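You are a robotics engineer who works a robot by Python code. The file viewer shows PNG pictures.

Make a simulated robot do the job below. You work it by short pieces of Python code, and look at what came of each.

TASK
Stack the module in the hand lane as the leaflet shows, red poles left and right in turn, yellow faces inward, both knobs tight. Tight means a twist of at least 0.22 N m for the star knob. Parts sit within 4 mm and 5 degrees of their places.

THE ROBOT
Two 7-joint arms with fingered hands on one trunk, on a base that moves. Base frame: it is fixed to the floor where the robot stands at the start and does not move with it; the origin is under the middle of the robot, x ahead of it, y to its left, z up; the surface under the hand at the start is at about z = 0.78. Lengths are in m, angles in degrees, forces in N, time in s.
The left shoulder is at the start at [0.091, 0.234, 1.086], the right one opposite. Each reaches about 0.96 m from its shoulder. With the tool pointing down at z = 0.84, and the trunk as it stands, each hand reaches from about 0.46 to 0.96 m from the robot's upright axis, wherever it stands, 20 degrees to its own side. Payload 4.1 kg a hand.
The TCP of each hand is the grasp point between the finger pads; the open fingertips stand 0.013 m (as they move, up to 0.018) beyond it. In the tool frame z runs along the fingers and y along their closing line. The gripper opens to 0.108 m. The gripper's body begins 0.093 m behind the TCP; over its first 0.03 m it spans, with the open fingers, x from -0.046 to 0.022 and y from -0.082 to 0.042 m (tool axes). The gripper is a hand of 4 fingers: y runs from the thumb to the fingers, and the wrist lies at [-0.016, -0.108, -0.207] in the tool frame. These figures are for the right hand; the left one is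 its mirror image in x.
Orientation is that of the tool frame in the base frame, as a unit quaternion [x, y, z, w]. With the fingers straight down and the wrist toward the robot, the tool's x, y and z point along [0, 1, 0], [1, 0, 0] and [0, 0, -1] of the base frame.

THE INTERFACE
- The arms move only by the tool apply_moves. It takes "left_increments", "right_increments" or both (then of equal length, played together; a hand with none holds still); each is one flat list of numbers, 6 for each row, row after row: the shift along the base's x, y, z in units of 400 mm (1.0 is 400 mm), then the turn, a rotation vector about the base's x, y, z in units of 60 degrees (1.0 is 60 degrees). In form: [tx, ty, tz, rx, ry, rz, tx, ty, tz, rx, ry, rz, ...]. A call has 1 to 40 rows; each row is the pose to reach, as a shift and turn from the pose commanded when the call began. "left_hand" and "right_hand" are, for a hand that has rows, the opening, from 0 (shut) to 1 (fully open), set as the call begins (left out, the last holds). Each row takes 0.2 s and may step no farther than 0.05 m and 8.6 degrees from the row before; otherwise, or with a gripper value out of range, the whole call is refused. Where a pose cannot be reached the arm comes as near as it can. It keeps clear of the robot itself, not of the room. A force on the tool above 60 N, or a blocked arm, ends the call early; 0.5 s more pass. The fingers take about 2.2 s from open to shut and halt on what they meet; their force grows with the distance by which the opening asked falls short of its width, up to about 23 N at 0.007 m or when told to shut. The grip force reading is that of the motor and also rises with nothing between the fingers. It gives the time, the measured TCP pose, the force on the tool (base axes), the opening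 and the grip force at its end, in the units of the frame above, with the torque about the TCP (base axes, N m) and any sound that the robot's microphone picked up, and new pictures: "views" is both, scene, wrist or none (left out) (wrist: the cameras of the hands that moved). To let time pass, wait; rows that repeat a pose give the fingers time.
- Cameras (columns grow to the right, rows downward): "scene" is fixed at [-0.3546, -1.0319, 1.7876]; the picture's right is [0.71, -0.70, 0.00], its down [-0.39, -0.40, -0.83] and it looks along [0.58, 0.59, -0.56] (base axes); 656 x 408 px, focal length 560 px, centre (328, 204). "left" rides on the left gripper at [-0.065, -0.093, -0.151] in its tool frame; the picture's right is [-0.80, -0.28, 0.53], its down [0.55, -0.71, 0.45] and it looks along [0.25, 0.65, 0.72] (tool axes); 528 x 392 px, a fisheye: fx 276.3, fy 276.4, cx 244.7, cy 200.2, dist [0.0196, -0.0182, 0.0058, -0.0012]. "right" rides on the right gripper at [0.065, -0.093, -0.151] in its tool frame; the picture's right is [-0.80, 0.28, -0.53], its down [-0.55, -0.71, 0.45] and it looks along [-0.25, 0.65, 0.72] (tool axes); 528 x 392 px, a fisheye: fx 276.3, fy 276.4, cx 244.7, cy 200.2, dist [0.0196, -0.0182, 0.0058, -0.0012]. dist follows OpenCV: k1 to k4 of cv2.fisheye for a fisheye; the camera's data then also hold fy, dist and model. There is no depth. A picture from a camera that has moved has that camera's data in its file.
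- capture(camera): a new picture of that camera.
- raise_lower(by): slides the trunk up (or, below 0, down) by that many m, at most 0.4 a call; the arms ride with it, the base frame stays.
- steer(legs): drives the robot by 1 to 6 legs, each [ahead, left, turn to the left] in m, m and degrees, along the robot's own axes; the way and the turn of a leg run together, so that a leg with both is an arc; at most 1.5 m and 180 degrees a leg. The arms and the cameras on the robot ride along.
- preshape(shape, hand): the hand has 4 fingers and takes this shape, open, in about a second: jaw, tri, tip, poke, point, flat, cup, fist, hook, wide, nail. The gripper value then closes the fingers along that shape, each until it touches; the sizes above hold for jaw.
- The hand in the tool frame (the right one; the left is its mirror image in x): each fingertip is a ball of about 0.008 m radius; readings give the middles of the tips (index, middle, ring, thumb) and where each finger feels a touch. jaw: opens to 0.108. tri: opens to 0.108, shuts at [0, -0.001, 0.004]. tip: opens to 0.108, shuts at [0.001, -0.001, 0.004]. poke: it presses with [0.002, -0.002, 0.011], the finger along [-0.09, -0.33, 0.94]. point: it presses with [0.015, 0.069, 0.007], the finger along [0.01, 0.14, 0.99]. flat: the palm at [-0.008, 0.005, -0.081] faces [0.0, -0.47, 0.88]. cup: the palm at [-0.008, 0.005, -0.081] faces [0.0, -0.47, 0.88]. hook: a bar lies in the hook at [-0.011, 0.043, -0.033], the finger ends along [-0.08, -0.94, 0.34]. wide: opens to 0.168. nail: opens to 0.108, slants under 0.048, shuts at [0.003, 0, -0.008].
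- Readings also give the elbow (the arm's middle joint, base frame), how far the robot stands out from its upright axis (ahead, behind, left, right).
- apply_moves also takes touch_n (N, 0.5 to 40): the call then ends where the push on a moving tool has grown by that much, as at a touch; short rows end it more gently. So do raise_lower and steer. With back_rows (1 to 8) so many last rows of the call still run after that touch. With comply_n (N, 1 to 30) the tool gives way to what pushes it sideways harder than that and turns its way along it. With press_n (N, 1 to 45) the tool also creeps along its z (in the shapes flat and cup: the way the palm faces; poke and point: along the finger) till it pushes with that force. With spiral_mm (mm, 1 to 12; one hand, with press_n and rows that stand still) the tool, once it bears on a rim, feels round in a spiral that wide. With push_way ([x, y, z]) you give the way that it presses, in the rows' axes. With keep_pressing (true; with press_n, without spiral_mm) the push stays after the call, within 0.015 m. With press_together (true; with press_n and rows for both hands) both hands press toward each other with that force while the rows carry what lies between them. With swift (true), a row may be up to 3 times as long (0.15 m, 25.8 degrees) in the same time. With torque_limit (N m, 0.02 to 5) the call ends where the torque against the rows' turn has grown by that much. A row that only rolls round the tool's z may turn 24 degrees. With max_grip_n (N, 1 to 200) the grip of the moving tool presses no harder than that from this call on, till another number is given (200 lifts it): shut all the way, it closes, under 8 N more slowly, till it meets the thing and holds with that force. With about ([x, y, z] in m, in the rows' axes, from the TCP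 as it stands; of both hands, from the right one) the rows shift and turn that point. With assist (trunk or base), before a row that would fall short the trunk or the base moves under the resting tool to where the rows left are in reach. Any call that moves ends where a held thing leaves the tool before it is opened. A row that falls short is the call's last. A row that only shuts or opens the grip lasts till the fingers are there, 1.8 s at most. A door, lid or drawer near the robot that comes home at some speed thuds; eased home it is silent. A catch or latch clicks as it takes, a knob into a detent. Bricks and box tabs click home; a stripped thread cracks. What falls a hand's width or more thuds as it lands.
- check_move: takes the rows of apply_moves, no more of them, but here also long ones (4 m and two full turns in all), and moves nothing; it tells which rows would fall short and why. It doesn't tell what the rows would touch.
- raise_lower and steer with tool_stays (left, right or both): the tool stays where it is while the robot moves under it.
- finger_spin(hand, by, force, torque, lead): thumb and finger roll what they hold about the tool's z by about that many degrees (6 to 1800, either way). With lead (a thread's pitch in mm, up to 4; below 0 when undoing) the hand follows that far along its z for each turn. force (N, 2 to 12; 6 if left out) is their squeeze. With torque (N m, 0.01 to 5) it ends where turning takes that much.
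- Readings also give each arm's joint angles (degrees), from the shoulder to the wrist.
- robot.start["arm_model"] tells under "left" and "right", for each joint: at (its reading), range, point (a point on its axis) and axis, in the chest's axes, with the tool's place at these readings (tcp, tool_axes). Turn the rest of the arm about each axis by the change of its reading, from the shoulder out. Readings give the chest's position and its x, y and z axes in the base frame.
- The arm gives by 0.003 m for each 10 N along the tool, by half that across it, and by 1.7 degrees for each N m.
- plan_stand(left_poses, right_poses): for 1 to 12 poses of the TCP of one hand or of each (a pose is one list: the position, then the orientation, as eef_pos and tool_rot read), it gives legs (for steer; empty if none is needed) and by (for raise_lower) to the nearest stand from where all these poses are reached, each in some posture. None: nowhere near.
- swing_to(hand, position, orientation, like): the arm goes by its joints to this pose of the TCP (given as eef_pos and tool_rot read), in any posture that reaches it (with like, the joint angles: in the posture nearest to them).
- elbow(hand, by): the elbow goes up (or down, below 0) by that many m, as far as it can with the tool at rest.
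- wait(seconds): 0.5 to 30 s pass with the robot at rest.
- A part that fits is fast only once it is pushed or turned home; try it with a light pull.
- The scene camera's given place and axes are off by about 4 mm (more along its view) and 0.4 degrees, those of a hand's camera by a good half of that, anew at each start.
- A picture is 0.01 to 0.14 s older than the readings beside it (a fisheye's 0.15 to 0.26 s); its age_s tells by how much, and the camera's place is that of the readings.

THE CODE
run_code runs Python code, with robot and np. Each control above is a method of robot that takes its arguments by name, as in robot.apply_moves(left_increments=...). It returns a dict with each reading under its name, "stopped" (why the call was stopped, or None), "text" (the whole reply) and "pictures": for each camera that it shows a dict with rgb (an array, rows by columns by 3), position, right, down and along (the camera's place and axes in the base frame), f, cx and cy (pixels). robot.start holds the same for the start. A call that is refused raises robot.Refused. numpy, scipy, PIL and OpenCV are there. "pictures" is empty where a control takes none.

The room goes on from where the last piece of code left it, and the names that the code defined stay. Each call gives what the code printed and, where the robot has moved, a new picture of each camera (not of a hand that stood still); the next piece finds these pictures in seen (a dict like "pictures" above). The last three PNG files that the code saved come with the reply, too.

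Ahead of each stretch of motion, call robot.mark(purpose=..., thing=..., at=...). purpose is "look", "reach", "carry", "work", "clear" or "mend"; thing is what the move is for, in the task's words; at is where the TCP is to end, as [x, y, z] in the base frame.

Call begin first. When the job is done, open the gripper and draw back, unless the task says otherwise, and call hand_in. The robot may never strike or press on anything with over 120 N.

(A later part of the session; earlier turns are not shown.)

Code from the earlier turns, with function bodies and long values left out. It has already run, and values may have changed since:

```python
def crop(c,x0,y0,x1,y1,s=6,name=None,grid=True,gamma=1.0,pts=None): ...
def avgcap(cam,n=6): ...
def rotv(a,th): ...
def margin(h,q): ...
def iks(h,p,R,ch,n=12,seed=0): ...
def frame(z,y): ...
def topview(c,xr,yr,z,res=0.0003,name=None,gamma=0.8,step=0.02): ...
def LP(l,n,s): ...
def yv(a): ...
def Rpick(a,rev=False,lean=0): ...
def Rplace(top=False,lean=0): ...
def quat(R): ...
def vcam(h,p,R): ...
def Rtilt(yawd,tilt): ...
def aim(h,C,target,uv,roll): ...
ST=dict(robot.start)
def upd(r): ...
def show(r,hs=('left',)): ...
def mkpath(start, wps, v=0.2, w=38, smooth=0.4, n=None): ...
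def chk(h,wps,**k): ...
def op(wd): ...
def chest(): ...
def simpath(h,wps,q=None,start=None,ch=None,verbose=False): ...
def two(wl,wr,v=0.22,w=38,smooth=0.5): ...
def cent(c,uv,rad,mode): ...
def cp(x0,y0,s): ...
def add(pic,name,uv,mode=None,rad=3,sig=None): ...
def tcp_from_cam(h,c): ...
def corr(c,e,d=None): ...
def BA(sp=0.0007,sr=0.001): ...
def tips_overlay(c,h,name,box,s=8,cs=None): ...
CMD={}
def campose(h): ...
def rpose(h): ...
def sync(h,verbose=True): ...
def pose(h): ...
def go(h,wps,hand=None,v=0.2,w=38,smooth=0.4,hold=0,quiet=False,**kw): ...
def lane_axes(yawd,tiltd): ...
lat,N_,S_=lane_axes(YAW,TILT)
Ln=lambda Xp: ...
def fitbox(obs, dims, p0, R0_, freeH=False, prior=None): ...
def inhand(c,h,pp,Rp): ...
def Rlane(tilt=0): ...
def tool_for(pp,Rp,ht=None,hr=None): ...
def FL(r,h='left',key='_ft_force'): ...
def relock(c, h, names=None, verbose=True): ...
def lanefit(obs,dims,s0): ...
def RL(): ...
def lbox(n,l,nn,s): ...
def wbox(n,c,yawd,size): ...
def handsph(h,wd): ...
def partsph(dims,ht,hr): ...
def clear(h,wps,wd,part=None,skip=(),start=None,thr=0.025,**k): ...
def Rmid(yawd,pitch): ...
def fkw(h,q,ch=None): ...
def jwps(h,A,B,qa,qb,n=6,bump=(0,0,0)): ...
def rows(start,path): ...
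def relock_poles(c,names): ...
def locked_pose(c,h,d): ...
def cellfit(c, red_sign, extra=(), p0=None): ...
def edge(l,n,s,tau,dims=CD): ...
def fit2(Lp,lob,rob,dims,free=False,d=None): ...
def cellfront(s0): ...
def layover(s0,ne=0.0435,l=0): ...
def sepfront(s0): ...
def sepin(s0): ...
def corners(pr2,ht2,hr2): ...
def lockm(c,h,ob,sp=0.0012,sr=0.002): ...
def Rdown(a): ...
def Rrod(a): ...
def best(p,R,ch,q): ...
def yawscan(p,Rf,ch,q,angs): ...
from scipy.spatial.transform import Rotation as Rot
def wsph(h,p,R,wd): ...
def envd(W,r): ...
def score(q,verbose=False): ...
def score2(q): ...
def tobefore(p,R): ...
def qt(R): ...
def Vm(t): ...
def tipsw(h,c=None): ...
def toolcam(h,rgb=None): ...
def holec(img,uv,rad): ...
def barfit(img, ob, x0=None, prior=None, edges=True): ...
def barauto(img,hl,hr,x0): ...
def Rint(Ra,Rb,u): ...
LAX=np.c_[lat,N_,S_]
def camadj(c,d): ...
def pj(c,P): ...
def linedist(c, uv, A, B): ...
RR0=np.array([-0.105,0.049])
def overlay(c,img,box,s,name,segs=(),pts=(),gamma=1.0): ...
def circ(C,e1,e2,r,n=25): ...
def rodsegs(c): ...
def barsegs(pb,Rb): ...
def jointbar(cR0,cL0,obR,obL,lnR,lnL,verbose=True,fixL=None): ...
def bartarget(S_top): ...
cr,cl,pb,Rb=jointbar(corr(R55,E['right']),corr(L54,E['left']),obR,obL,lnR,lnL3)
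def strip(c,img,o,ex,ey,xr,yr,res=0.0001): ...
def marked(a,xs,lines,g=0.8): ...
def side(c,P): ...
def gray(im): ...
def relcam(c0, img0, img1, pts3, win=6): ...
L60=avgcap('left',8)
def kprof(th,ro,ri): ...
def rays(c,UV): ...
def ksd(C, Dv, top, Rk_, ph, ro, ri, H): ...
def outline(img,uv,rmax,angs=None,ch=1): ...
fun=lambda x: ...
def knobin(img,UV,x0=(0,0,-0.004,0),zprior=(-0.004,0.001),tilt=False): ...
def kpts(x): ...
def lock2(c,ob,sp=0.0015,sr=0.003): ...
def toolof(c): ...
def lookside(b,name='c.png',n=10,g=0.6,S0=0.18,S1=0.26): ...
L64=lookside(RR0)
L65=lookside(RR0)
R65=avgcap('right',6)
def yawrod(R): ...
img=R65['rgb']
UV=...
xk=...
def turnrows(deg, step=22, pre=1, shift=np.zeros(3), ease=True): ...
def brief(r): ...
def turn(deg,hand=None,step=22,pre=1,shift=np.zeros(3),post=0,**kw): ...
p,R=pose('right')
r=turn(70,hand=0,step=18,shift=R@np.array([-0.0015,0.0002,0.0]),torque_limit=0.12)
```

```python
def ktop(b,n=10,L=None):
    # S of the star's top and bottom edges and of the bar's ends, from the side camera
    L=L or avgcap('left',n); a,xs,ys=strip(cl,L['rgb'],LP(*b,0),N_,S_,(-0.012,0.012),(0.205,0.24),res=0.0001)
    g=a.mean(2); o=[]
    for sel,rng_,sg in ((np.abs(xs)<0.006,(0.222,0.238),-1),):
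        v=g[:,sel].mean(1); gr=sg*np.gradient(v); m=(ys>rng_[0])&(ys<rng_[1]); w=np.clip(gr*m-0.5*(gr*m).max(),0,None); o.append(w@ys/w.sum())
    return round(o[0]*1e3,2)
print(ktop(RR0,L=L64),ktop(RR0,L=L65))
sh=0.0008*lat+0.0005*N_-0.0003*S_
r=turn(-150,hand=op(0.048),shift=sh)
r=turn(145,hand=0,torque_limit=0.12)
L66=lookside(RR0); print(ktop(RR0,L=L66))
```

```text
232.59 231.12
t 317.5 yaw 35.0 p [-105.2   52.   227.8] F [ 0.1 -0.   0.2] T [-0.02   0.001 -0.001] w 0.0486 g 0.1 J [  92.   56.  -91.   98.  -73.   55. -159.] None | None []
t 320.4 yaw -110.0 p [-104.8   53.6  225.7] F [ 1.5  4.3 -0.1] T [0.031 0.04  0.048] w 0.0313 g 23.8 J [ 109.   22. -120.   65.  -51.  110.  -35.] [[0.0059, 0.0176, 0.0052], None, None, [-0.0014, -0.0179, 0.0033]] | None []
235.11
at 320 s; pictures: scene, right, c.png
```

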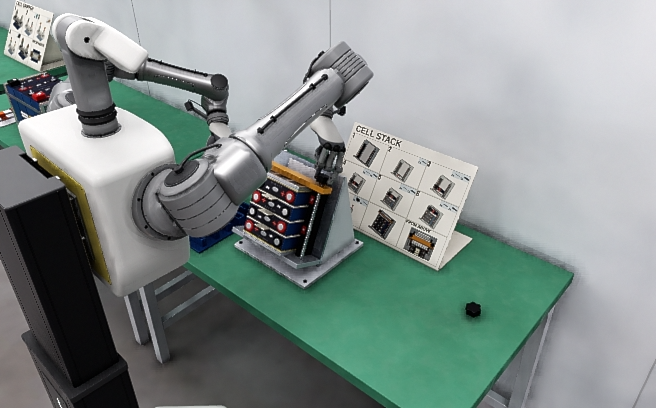

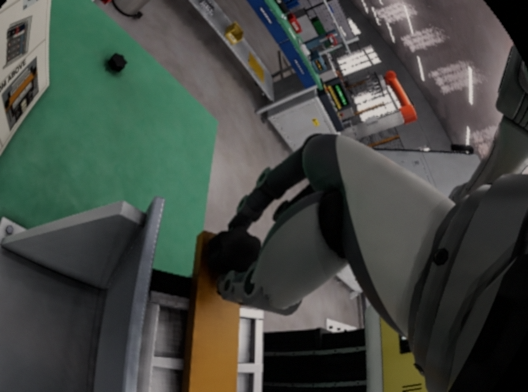

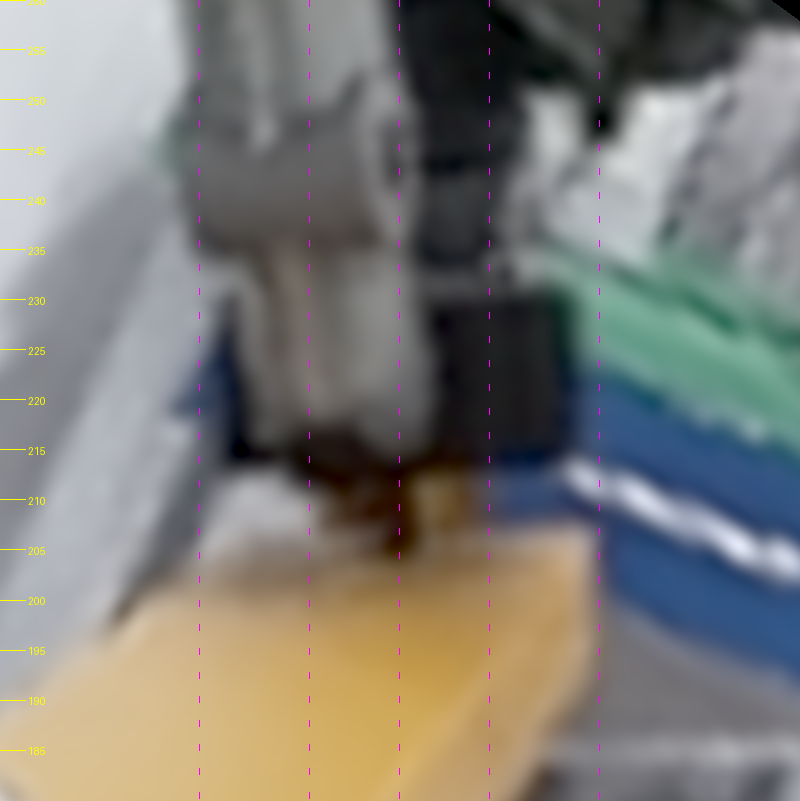

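```python
print(ST['right_fingertips'])
R66=avgcap('right',8)
img=R66['rgb']
def outl2(img,uv,rmax,angs):
    im=np.array(img,float); im2=np.repeat(np.sqrt(im.max(2))[...,None],3,2); return outline(im2,uv,rmax,angs)
UV=np.vstack([outl2(img,(231,255),34,list(range(130,268,3))),outl2(img,(231,255),32,list(range(305,350,3)))])
bst=[]
for ph in (0,0.35,0.7):
    xk=knobin(img,UV,x0=(0.003,0.0,-0.004,ph),zprior=(-0.0045,0.0005))
overlay(toolcam('right',img),img,(190,210,270,290),12,'a.png',kpts(xk),gamma=0.5)
def ktop(b,L,xr=(0.007,0.015)):
    a,xs,ys=strip(cl,L['rgb'],LP(*b,0),N_,S_,xr,(0.205,0.24),res=0.0001); v=a.mean(2).mean(1); o=[]
    for rng_,sg in (((0.224,0.236),-1),):
        gr=sg*np.gradient(v)*((ys>rng_[0])&(ys<rng_[1])); w=np.clip(gr-0.5*gr.max(),0,None); o.append(round(w@ys/w.sum()*1e3,2))
    return o
print([ktop(RR0,L,(0.006,0.012)) for L in (L64,L65,L66)])
```

```text
[[0.0069, 0.0214, 0.0034], [-0.009, -0.0025, -0.0648], [-0.0266, -0.0057, -0.0707], [-0.0009, -0.0233, 0.0034]]
knob top in tool [  7.09 -11.25 -19.24] phase -3.8 tilt [ 0. -0.] 5.27
knob top in tool [  7.11 -11.3  -19.31] phase 56.1 tilt [ 0. -0.] 5.28
knob top in tool [  7.11 -11.3  -19.31] phase 56.1 tilt [ 0. -0.] 5.28
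[[np.float64(233.1)], [np.float64(231.56)], [np.float64(230.37)]]
at 320 s; pictures: a.png
```

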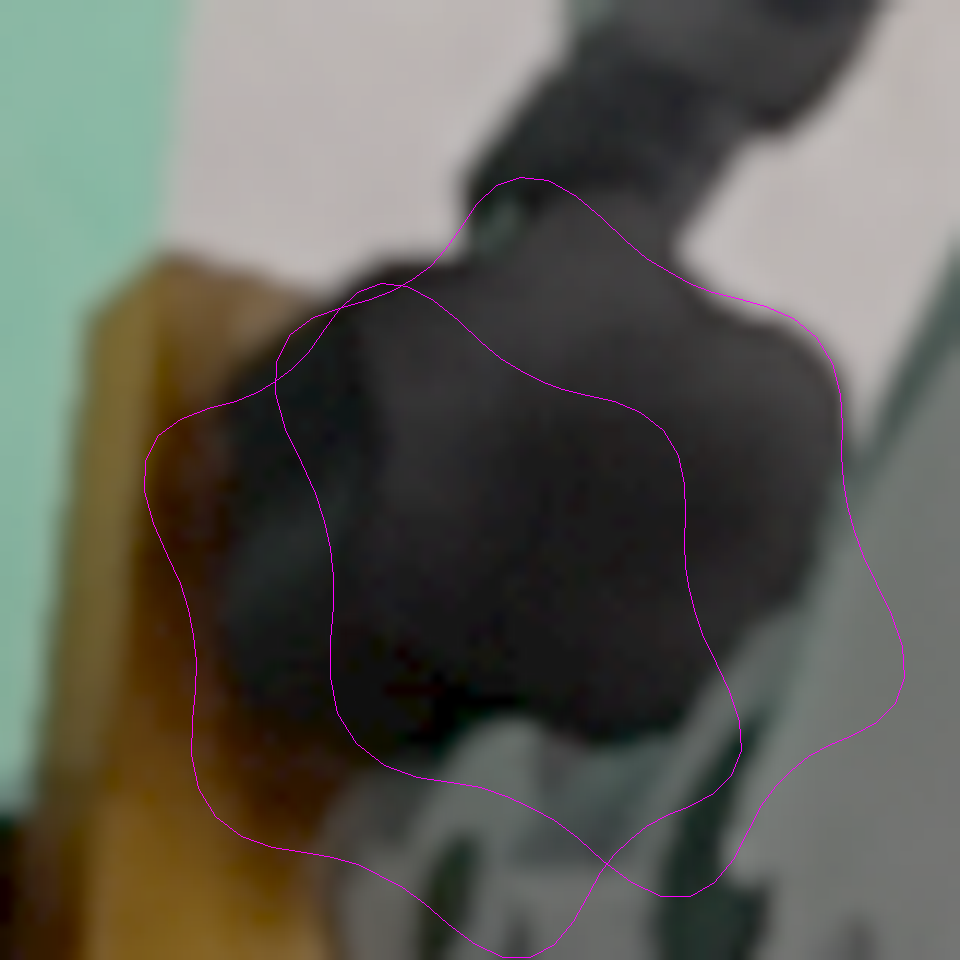

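```python
r=robot.preshape(shape='tri',hand='right'); upd(r); brief(r)
r=turn(-145,hand=op(0.048),shift=-0.0008*lat-0.001*N_-0.0005*S_)
R67=avgcap('right',8); L67=lookside(RR0); print(ktop(RR0,L67,(-0.006,0.006)),ktop(RR0,L64,(-0.006,0.006)),ktop(RR0,L65,(-0.006,0.006)))
xk0=np.array([0.0003,0.0009,-0.0045,0,0,0])
overlay(toolcam('right',img),R67['rgb'],(190,210,270,290),12,'a.png',[circ(xk0[:3]+[0,0,z],np.array([1.,0,0]),np.array([0,1.,0]),0.0193,60) for z in (0,0.016)],gamma=0.5)
```

```text
t 321.3 yaw -110.1 p [-100.    48.8  235.1] F [ 8.2 -7.2 24.7] T [ 0.355  0.318 -0.032] w 0.0897 g 0.0 J [ 109.   22. -120.   63.  -51.  111.  -36.] [None, [-0.0095, 0.0188, 0.0031], None, None] | None []
t 323.6 yaw 35.1 p [-106.6   49.6  224.7] F [-0.  -0.   0.7] T [ 0.038 -0.026  0.023] w 0.0469 g 0.1 J [  92.   56.  -91.   97.  -72.   55. -160.] None | None []
[np.float64(229.99)] [np.float64(232.59)] [np.float64(231.11)]
at 324 s; pictures: scene, right, c.png, a.png
```

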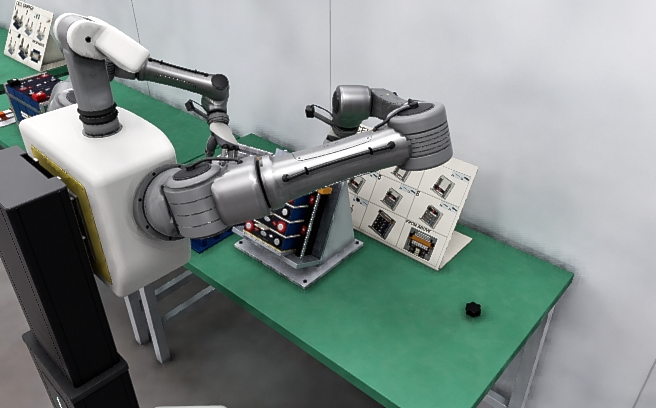

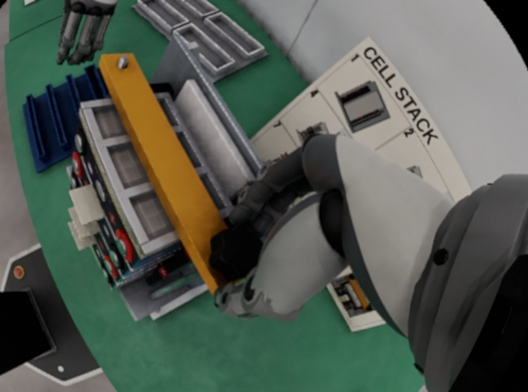

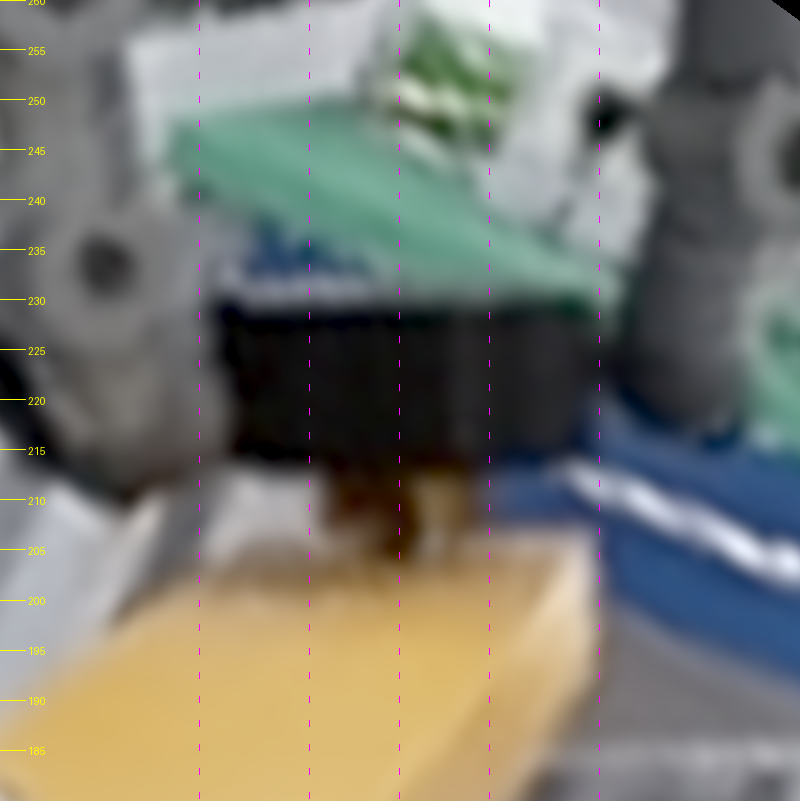

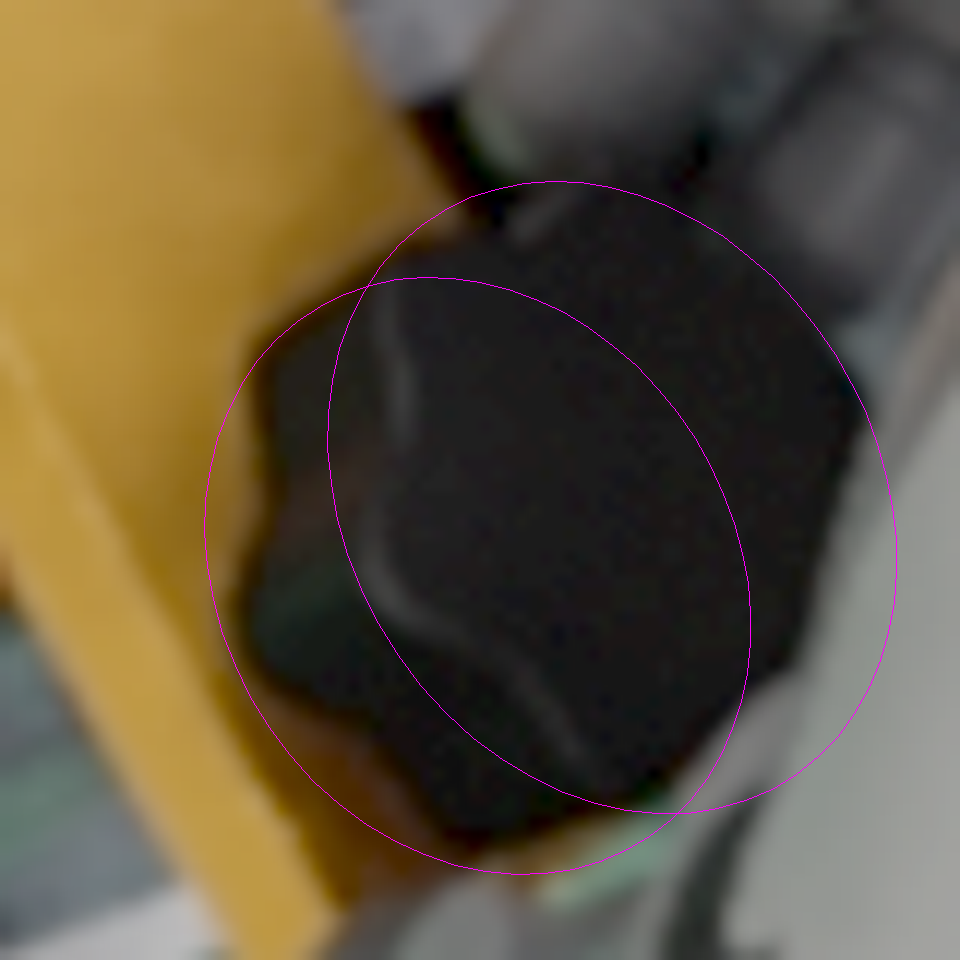

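```python
print(ST['right_fingertips'])
r=turn(145,hand=0,torque_limit=0.12); print(r['right_fingertips'])
if r['stopped'] is None:
    r=turn(-145,hand=op(0.048),shift=-0.0005*S_)
    L68=lookside(RR0); print(ktop(RR0,L68,(-0.006,0.006)))
```

```text
[[0.0098, 0.0309, 0.0054], [-0.0092, 0.0307, 0.0036], [-0.0275, -0.0063, -0.06], [-0.0036, -0.0314, 0.0033]]
t 326.5 yaw -110.2 p [-104.1   51.1  223.6] F [ 2.5  2.8 -0.1] T [-0.01   0.009  0.018] w 0.0256 g 23.0 J [ 109.   22. -122.   65.  -51.  110.  -35.] [[0.0084, 0.0174, 0.0046], [-0.0078, 0.0162, 0.004], None, [-0.0004, -0.0196, 0.0026]] | None []
[[0.0107, 0.0214, 0.0033], [-0.0097, 0.0203, 0.0045], [-0.027, -0.0049, -0.0709], [-0.0015, -0.0237, 0.0032]]
t 329.7 yaw 34.7 p [-107.2   50.1  224.5] F [ 0.1  0.9 -0.3] T [ 0.02  -0.022 -0.045] w 0.048 g 0.1 J [  92.   56.  -92.   98.  -72.   54. -160.] None | None []
[np.float64(229.54)]
at 330 s; pictures: scene, c.png
```

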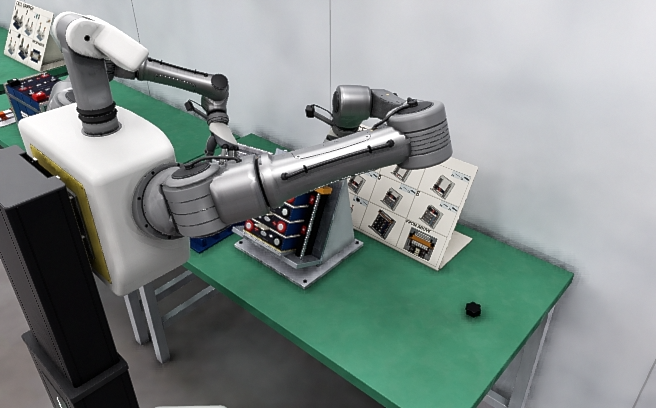

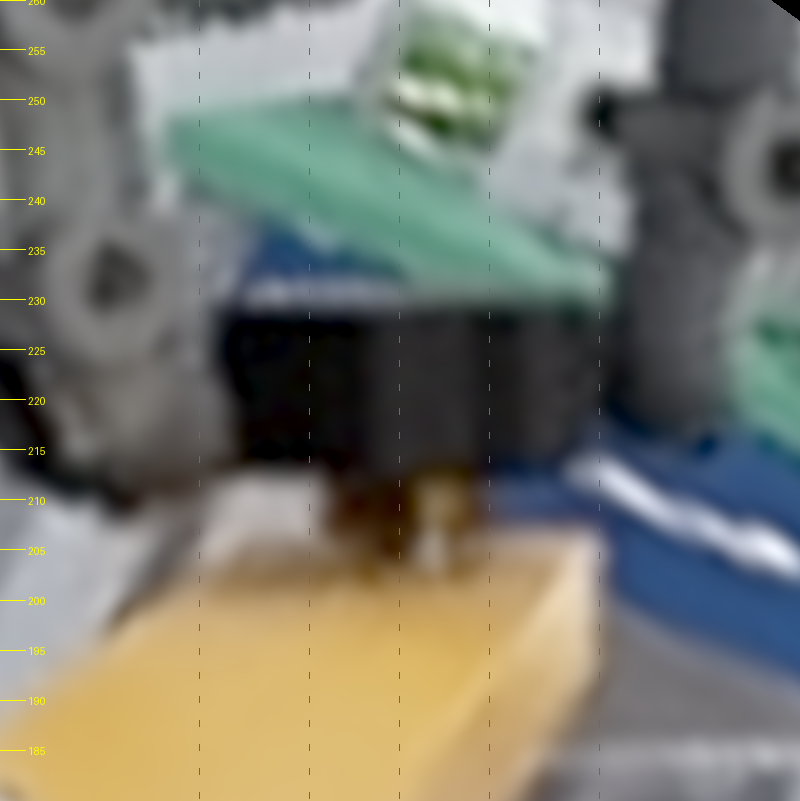

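```python
def barend(L):
    a,xs,ys=strip(cl,L['rgb'],LP(0.125,0.048,0),N_,S_,(-0.012,0.012),(0.185,0.215),res=0.0001); v=a[...,0].mean(1)
    gr=-np.gradient(v)*((ys>0.2)&(ys<0.212)); w=np.clip(gr-0.5*gr.max(),0,None); return round(w@ys/w.sum()*1e3,2)
print([barend(L) for L in (L60,L64,L65,L66,L67,L68)])
b0=barend(L68)
for i in range(3):
    r=turn(145,hand=0,torque_limit=0.12)
    L=avgcap('left',6); be=barend(L); print('  bar left end',be,'knob',ktop(RR0,L,(0.006,0.012)))
    if r['stopped'] or be>b0+0.4: break
    r=turn(-145,hand=op(0.048),shift=-0.0004*S_)
    L=avgcap('left',6); print('  knob',ktop(RR0,L,(-0.006,0.006)))
L69=lookside(RR0); crop(L69,88,12,178,112,9,'a.png')
```

```text
[np.float64(204.48), np.float64(204.64), np.float64(204.65), np.float64(204.8), np.float64(204.45), np.float64(204.24)]
t 332.8 yaw -110.4 p [-105.3   51.2  224.6] F [ 2.   3.8 -0.3] T [-0.004  0.094  0.013] w 0.0262 g 23.4 J [ 109.   22. -122.   65.  -51.  110.  -35.] [[0.0077, 0.0173, 0.0054], [-0.0081, 0.0154, 0.0048], None, [-0.0011, -0.0192, 0.0032]] | None []
  bar left end 204.85 knob [np.float64(229.26)]
at 333 s; pictures: scene, right, c.png, a.png
```

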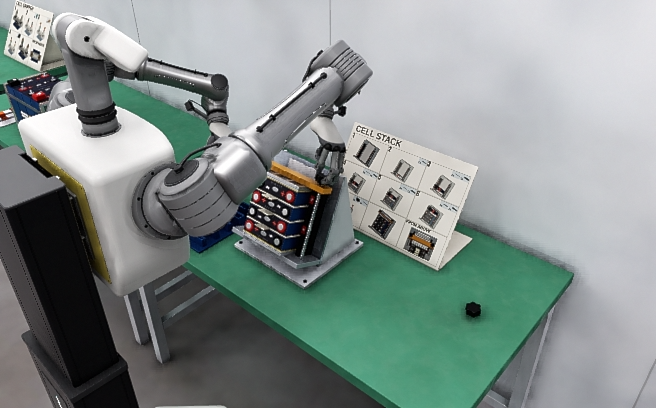

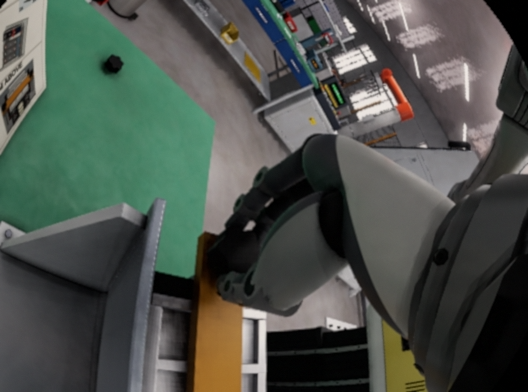

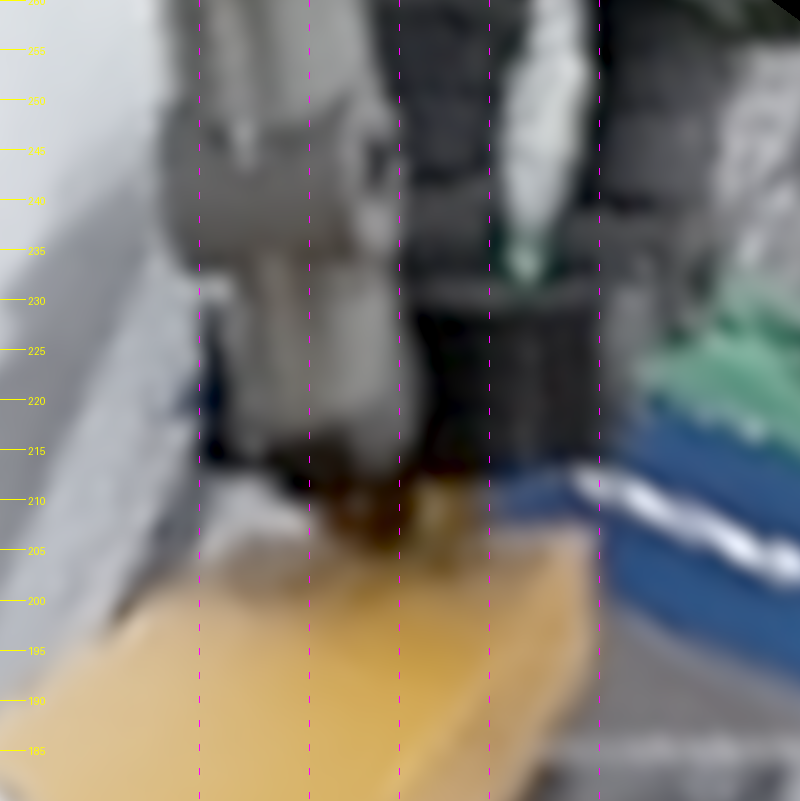

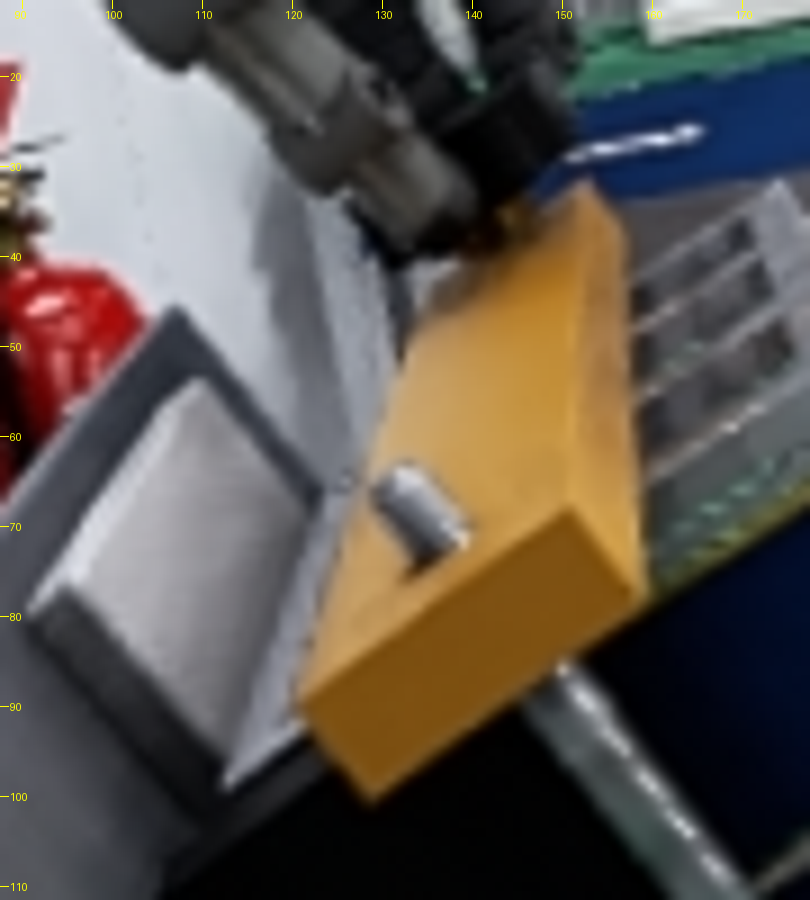

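```python
for i in range(3):
    r=turn(-145,hand=op(0.048),shift=-0.0004*S_+0.0002*lat)
    L=avgcap('left',6); print('  knob',ktop(RR0,L,(-0.006,0.006)),'bar',barend(L))
    r=turn(145,hand=0,torque_limit=0.12)
    L=avgcap('left',6); be=barend(L); print('  bar left end',be,'knob',ktop(RR0,L,(0.006,0.012)))
    if r['stopped'] or be>205.4: break
L70=lookside(RR0); crop(L70,88,12,178,112,9,'a.png')
```

```text
t 335.9 yaw 34.9 p [-107.1   50.6  225. ] F [-1.  -0.8 -0.2] T [-0.022 -0.025 -0.011] w 0.0494 g 0.0 J [  93.   56.  -92.   98.  -73.   55. -159.] None | None []
  knob [np.float64(228.94)] bar 204.27
t 338.6 yaw -110.2 p [-104.7   51.9  222.9] F [ 3.1  6.1 -2.4] T [-0.038  0.029  0.009] w 0.0261 g 22.8 J [ 109.   22. -121.   65.  -51.  110.  -35.] [[0.0076, 0.0182, 0.0048], [-0.0069, 0.0169, 0.004], None, [0.0002, -0.0191, 0.0033]] | None []
  bar left end 204.84 knob [np.float64(229.04)]
t 343.3 yaw 34.5 p [-104.6   50.   224. ] F [1.2 0.3 0.3] T [-0.01   0.005  0.009] w 0.0494 g 0.0 J [  93.   56.  -92.   98.  -72.   54. -159.] None | None []
  knob [np.float64(228.62)] bar 204.51
t 346.4 yaw -110.4 p [-104.5   48.8  223.4] F [-0.9  0.8 -0.4] T [-0.017  0.054  0.02 ] w 0.0268 g 23.1 J [ 109.   22. -122.   65.  -51.  110.  -35.] [[0.0085, 0.0169, 0.0039], [-0.0067, 0.0178, 0.0039], None, [-0.0019, -0.0192, 0.0027]] | None []
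  bar left end 204.91 knob [np.float64(229.77)]
t 349.6 yaw 35.0 p [-105.1   49.4  221.7] F [-0.2 -0.7 -0.2] T [-0.028  0.008 -0.036] w 0.0495 g 0.0 J [  93.   56.  -92.   98.  -72.   54. -160.] None | None []
  knob [np.float64(227.89)] bar 203.99
t 352.3 yaw -110.6 p [-104.9   50.8  221.5] F [-1.5  3.5 -3.5] T [ 0.018 -0.003  0.045] w 0.0273 g 23.4 J [ 109.   22. -122.   65.  -51.  110.  -35.] [[0.0091, 0.0169, 0.0039], [-0.0074, 0.0168, 0.004], None, [0.0006, -0.0184, 0.0027]] | None []
  bar left end 204.91 knob [np.float64(228.02)]
at 352 s; pictures: scene, c.png, a.png
```

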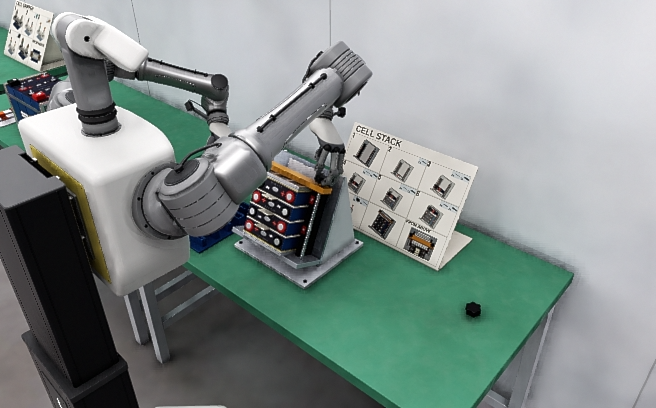

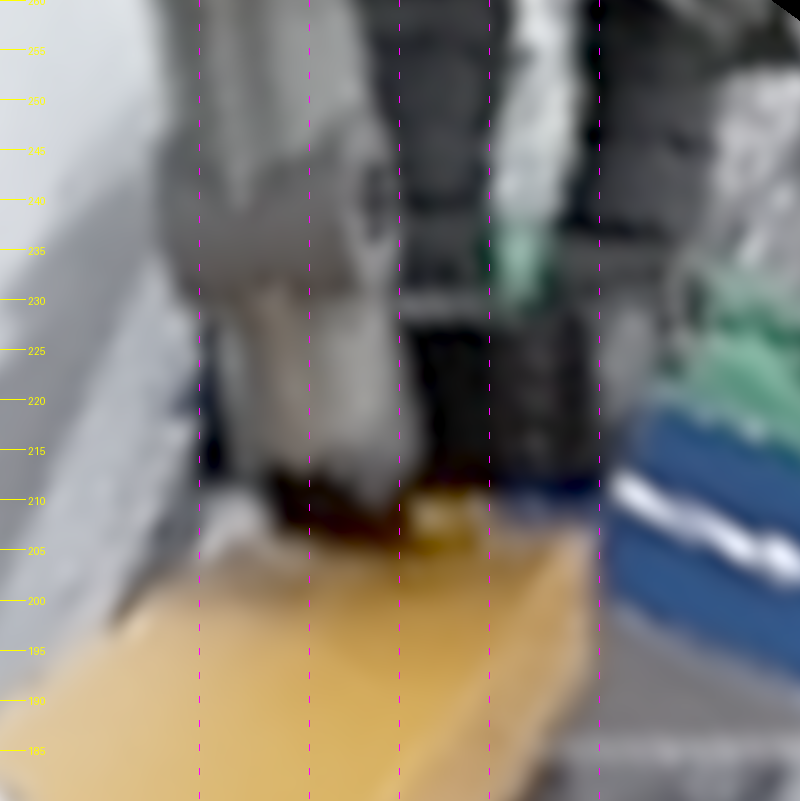

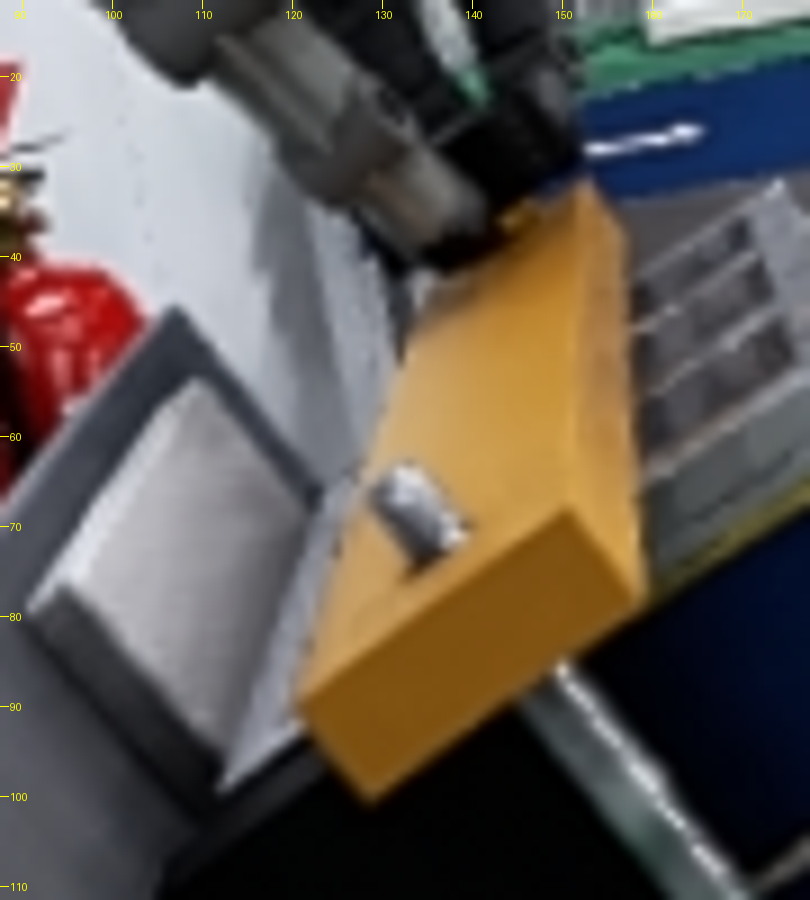

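```python
for i in range(2):
    r=turn(-145,hand=op(0.048),shift=-0.0003*S_)
    L=avgcap('left',6); print('  knob',ktop(RR0,L,(-0.006,0.006)),'bar',barend(L))
    r=turn(145,hand=0,torque_limit=0.12)
    L=avgcap('left',6); be=barend(L); print('  bar left end',be,'knob',ktop(RR0,L,(0.006,0.012)))
    if r['stopped'] or be>205.4: break
L71=lookside(RR0); crop(L71,88,12,178,112,9,'a.png')
```

```text
t 356.0 yaw 35.0 p [-104.8   50.8  222.4] F [0.4 0.4 0.5] T [-0.038  0.025 -0.   ] w 0.0491 g 0.1 J [  92.   56.  -91.   98.  -73.   55. -159.] None | None []
  knob [np.float64(227.64)] bar 204.12
t 359.1 yaw -110.3 p [-105.9   49.5  221.5] F [-5.   2.3  0.8] T [0.032 0.046 0.034] w 0.0277 g 22.9 J [ 108.   21. -122.   64.  -51.  109.  -35.] [[0.0091, 0.015, 0.0041], [-0.008, 0.0173, 0.0043], None, [-0.0028, -0.0186, 0.0026]] | None []
  bar left end 204.2 knob [np.float64(231.47)]
t 362.7 yaw 35.0 p [-104.6   48.4  221.7] F [-0.3  0.7  0.5] T [-0.038  0.033  0.018] w 0.0478 g 0.0 J [  92.   56.  -92.   98.  -73.   54. -159.] None | None []
  knob [np.float64(226.88)] bar 204.11
t 365.8 yaw -110.2 p [-106.1   50.8  221. ] F [-1.2  5.5 -2.5] T [0.091 0.027 0.054] w 0.0255 g 22.5 J [ 108.   21. -122.   64.  -51.  109.  -35.] [[0.0078, 0.0161, 0.0045], [-0.007, 0.0156, 0.0047], None, [-0.0018, -0.0193, 0.0028]] | None []
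  bar left end 209.69 knob [np.float64(227.3)]
at 366 s; pictures: scene, c.png, a.png
```

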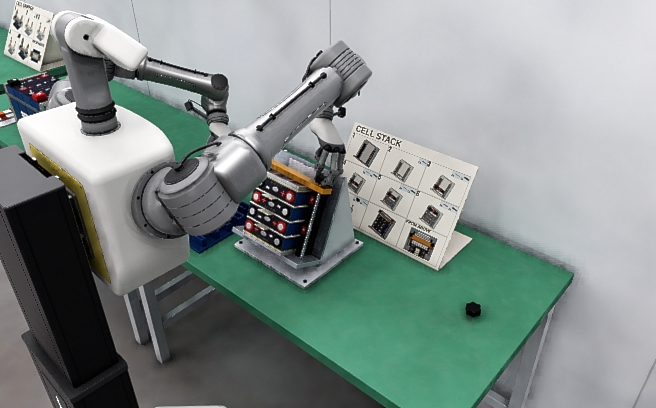

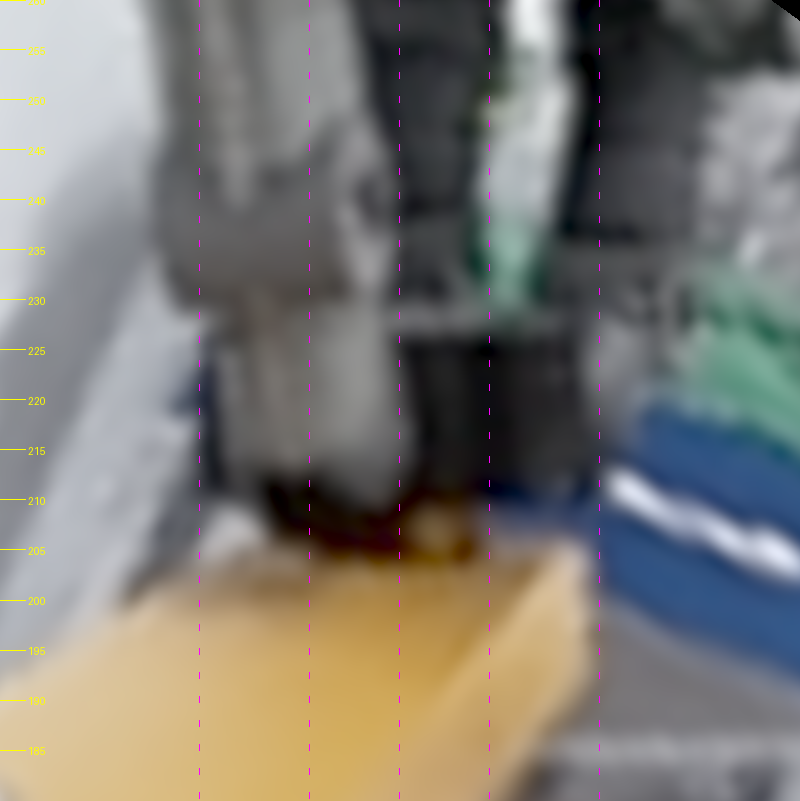

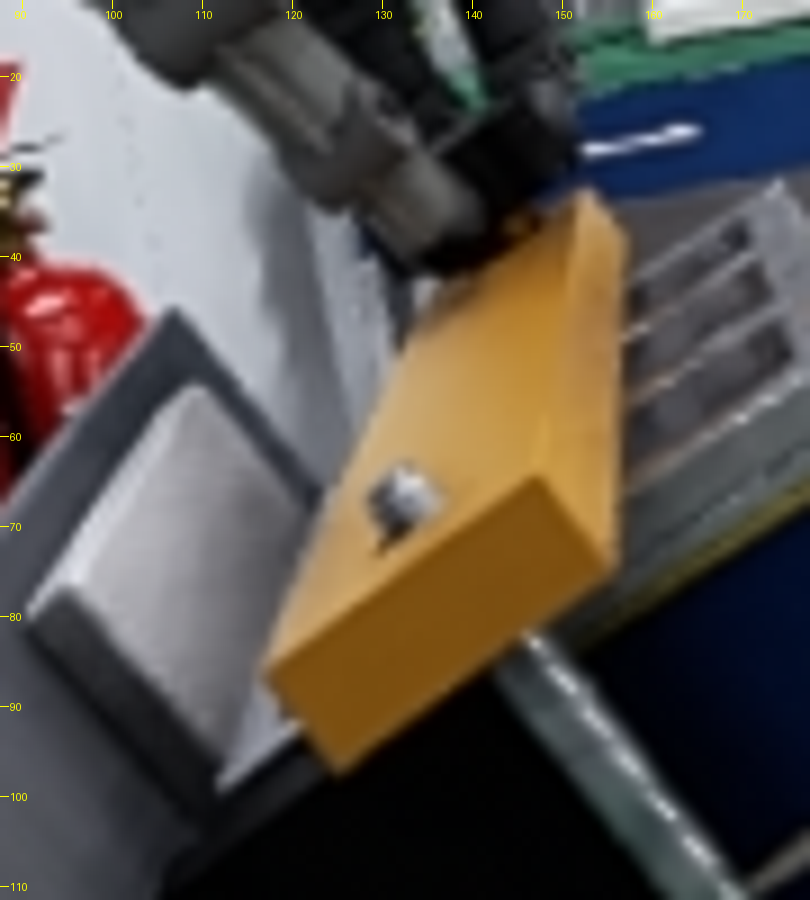

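```python
robot.mark(purpose='mend',thing='star knob',at=[float(x) for x in LP(-0.105,0.049,0.222)])
r=turn(-140,pre=0,step=20)
L72=lookside(RR0); print('bar left end',barend(L72),'knob',ktop(RR0,L72,(-0.006,0.006))); crop(L72,88,12,178,112,9,'a.png')
```

```text
t 367.8 yaw 30.0 p [-106.1   47.3  222.4] F [-4.  -0.2  0.5] T [-0.038  0.038  0.005] w 0.0247 g 23.2 J [  95.   56.  -95.   98.  -74.   54. -152.] [[0.0085, 0.015, 0.0041], [-0.0072, 0.0174, 0.0038], None, [-0.0015, -0.0194, 0.0034]] | None []
bar left end 206.1 knob [np.float64(226.9)]
at 368 s; pictures: scene, right, c.png, a.png
```

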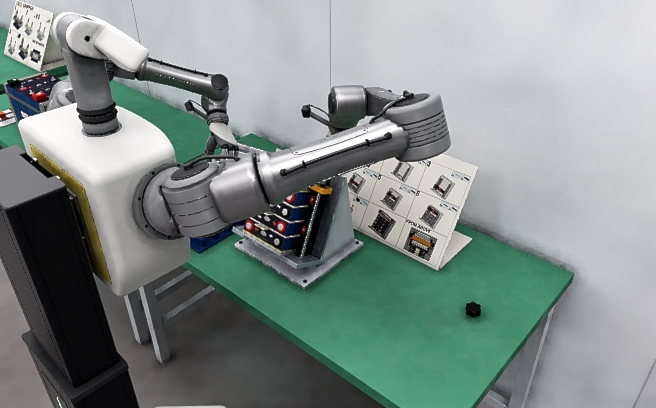

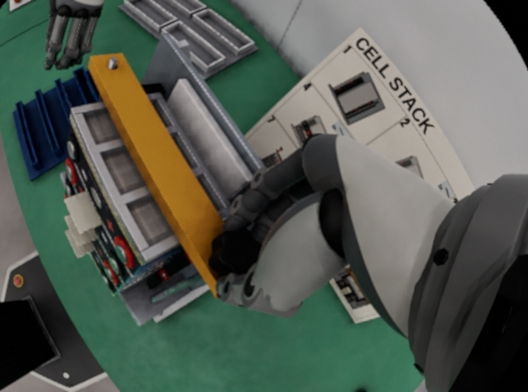

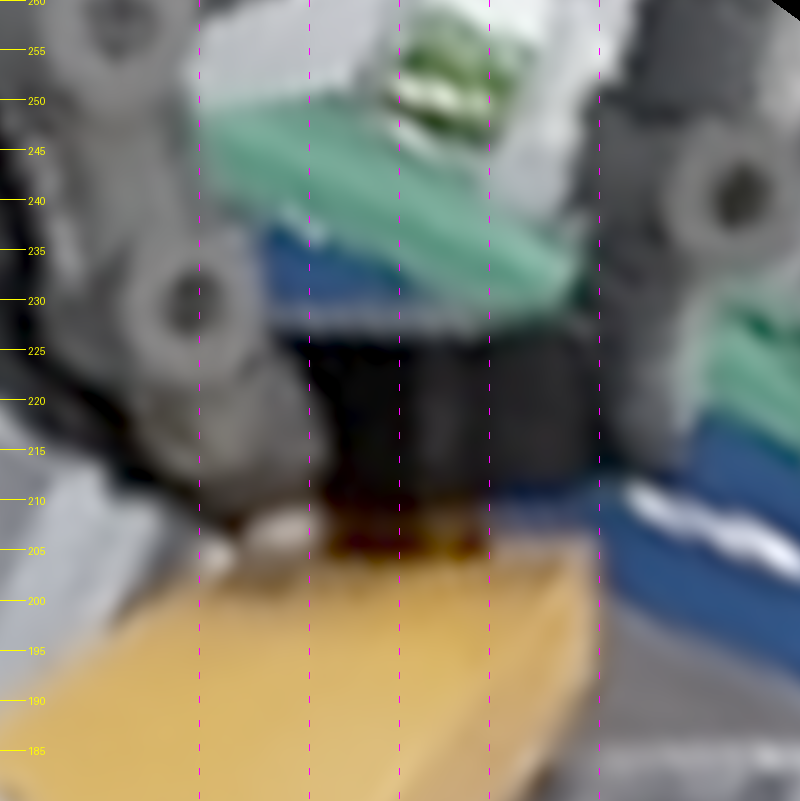

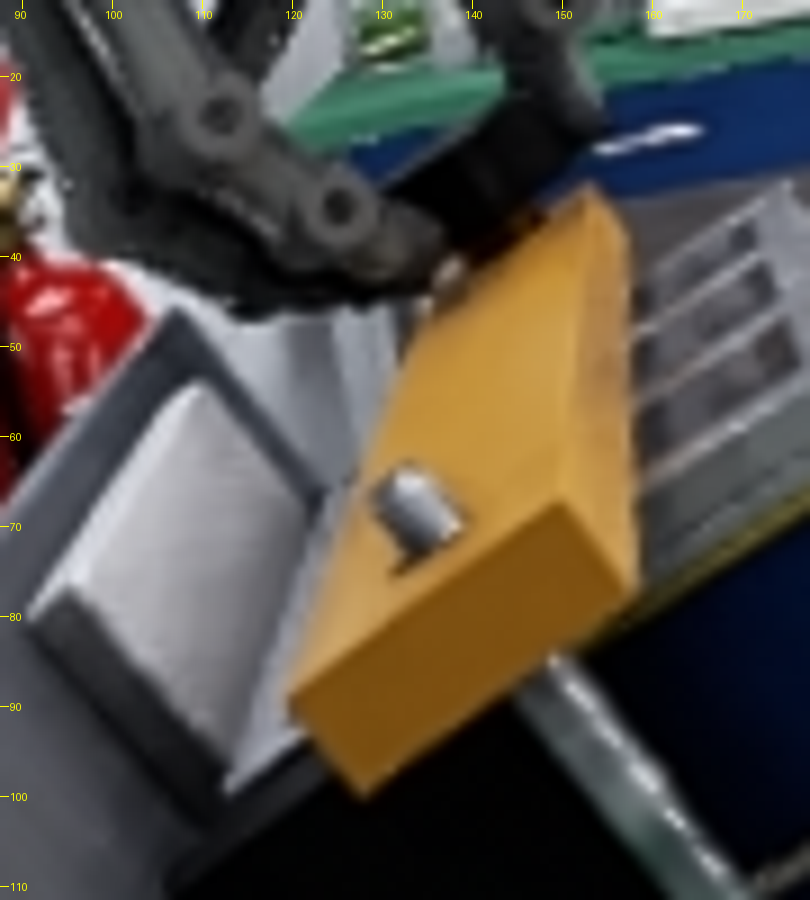

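```python
r=go('right',[],hand=op(0.048),hold=1)
L73=lookside(RR0); print('bar left end',barend(L73),'knob',ktop(RR0,L73,(-0.006,0.006))); crop(L73,88,12,178,112,9,'a.png')
```

```text
t 370.1 stopped: None
  right p [0.4782, -0.1543, 1.0521] q [0.456, 0.865, -0.114, -0.175] F [-1.4, 1.4, 0.6] T [0.01, 0.01, -0.01] w 0.0484 g 0.0 J [95.1, 55.7, -94.8, 98.5, -74.4, 53.7, -152.1]
  > left_mean force: [0.2, -0.03, 0.29]
  > right_mean force: [0.54, -0.44, -0.3]
  > right joints allow a turn about the tool's z of: [360.0, -10.0]
bar left end 206.57 knob [np.float64(227.27)]
at 370 s; pictures: scene, right, c.png, a.png
```

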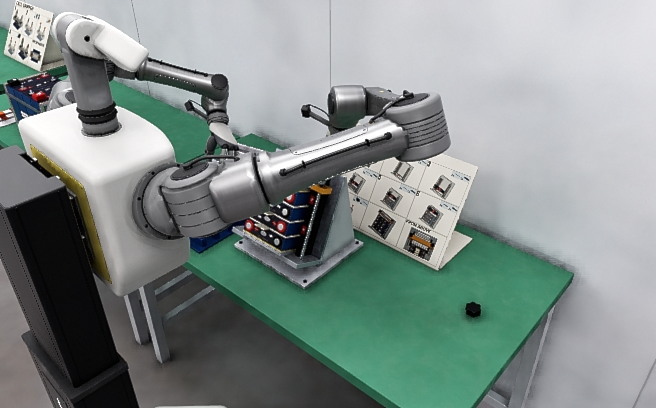

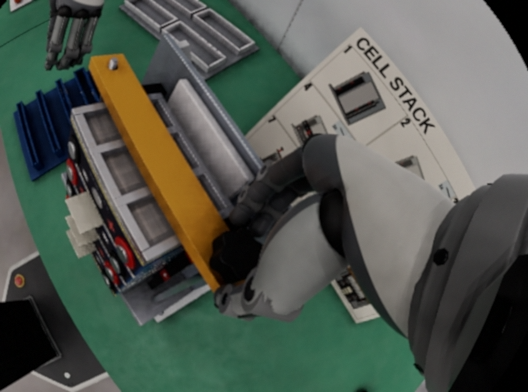

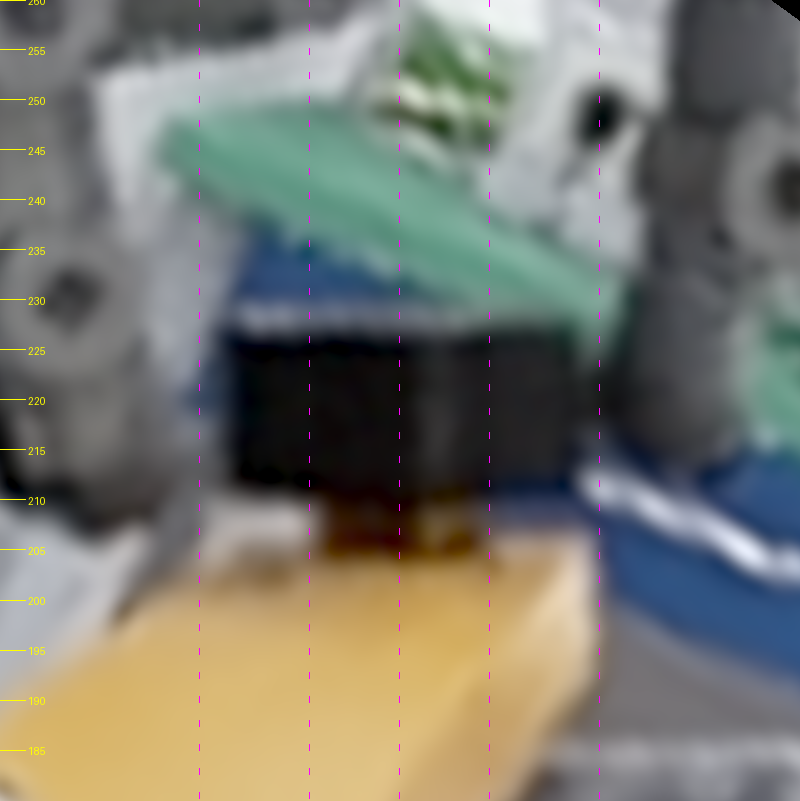

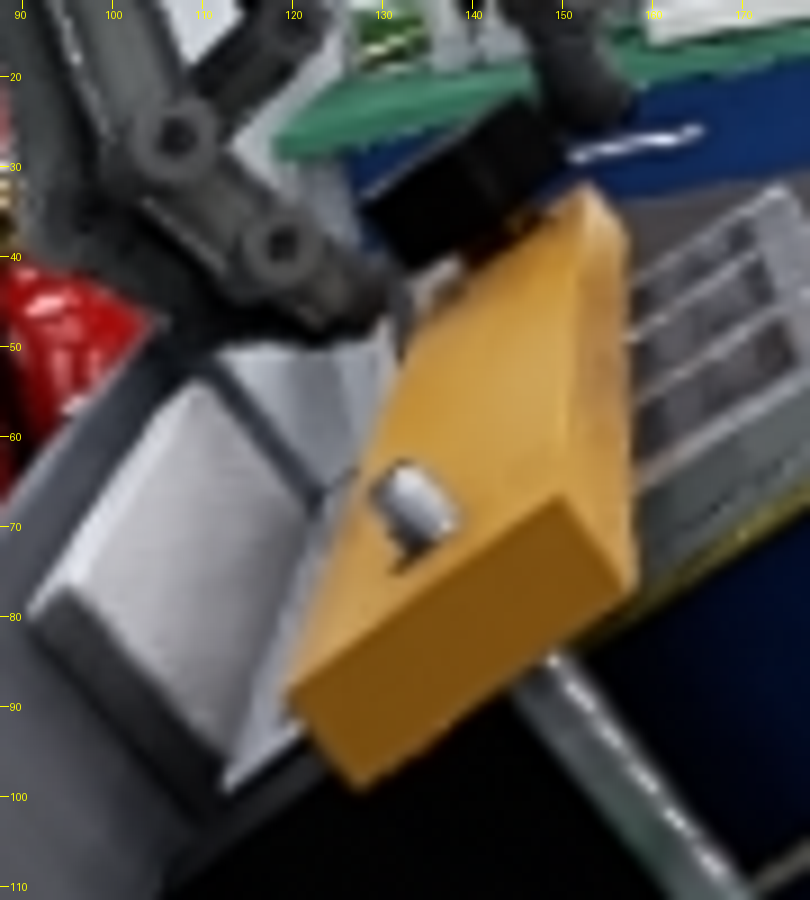

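```python
r=turn(80,pre=0,step=20)
r=turn(-80,hand=0,step=20)
L74=lookside(RR0); print('bar left end',barend(L74),'knob',ktop(RR0,L74,(-0.006,0.006))); crop(L74,88,12,178,112,9,'a.png')
```

```text
t 371.5 yaw -50.0 p [-105.3   50.1  221.9] F [-0.4 -0.3 -0.6] T [-0.003 -0.045 -0.002] w 0.0484 g 0.0 J [ 112.   35. -112.   89.  -75.   85.  -72.] None | None []
t 373.9 yaw 29.7 p [-105.7   50.6  222.8] F [-1.7  0.7  1.3] T [-0.046  0.029 -0.068] w 0.0272 g 16.3 J [  94.   56.  -94.   98.  -75.   54. -152.] [[0.0073, 0.0163, 0.0057], [-0.0091, 0.0174, 0.0038], None, [-0.0006, -0.0184, 0.0032]] | None []
bar left end 206.17 knob [np.float64(227.19)]
at 374 s; pictures: scene, right, c.png, a.png
```

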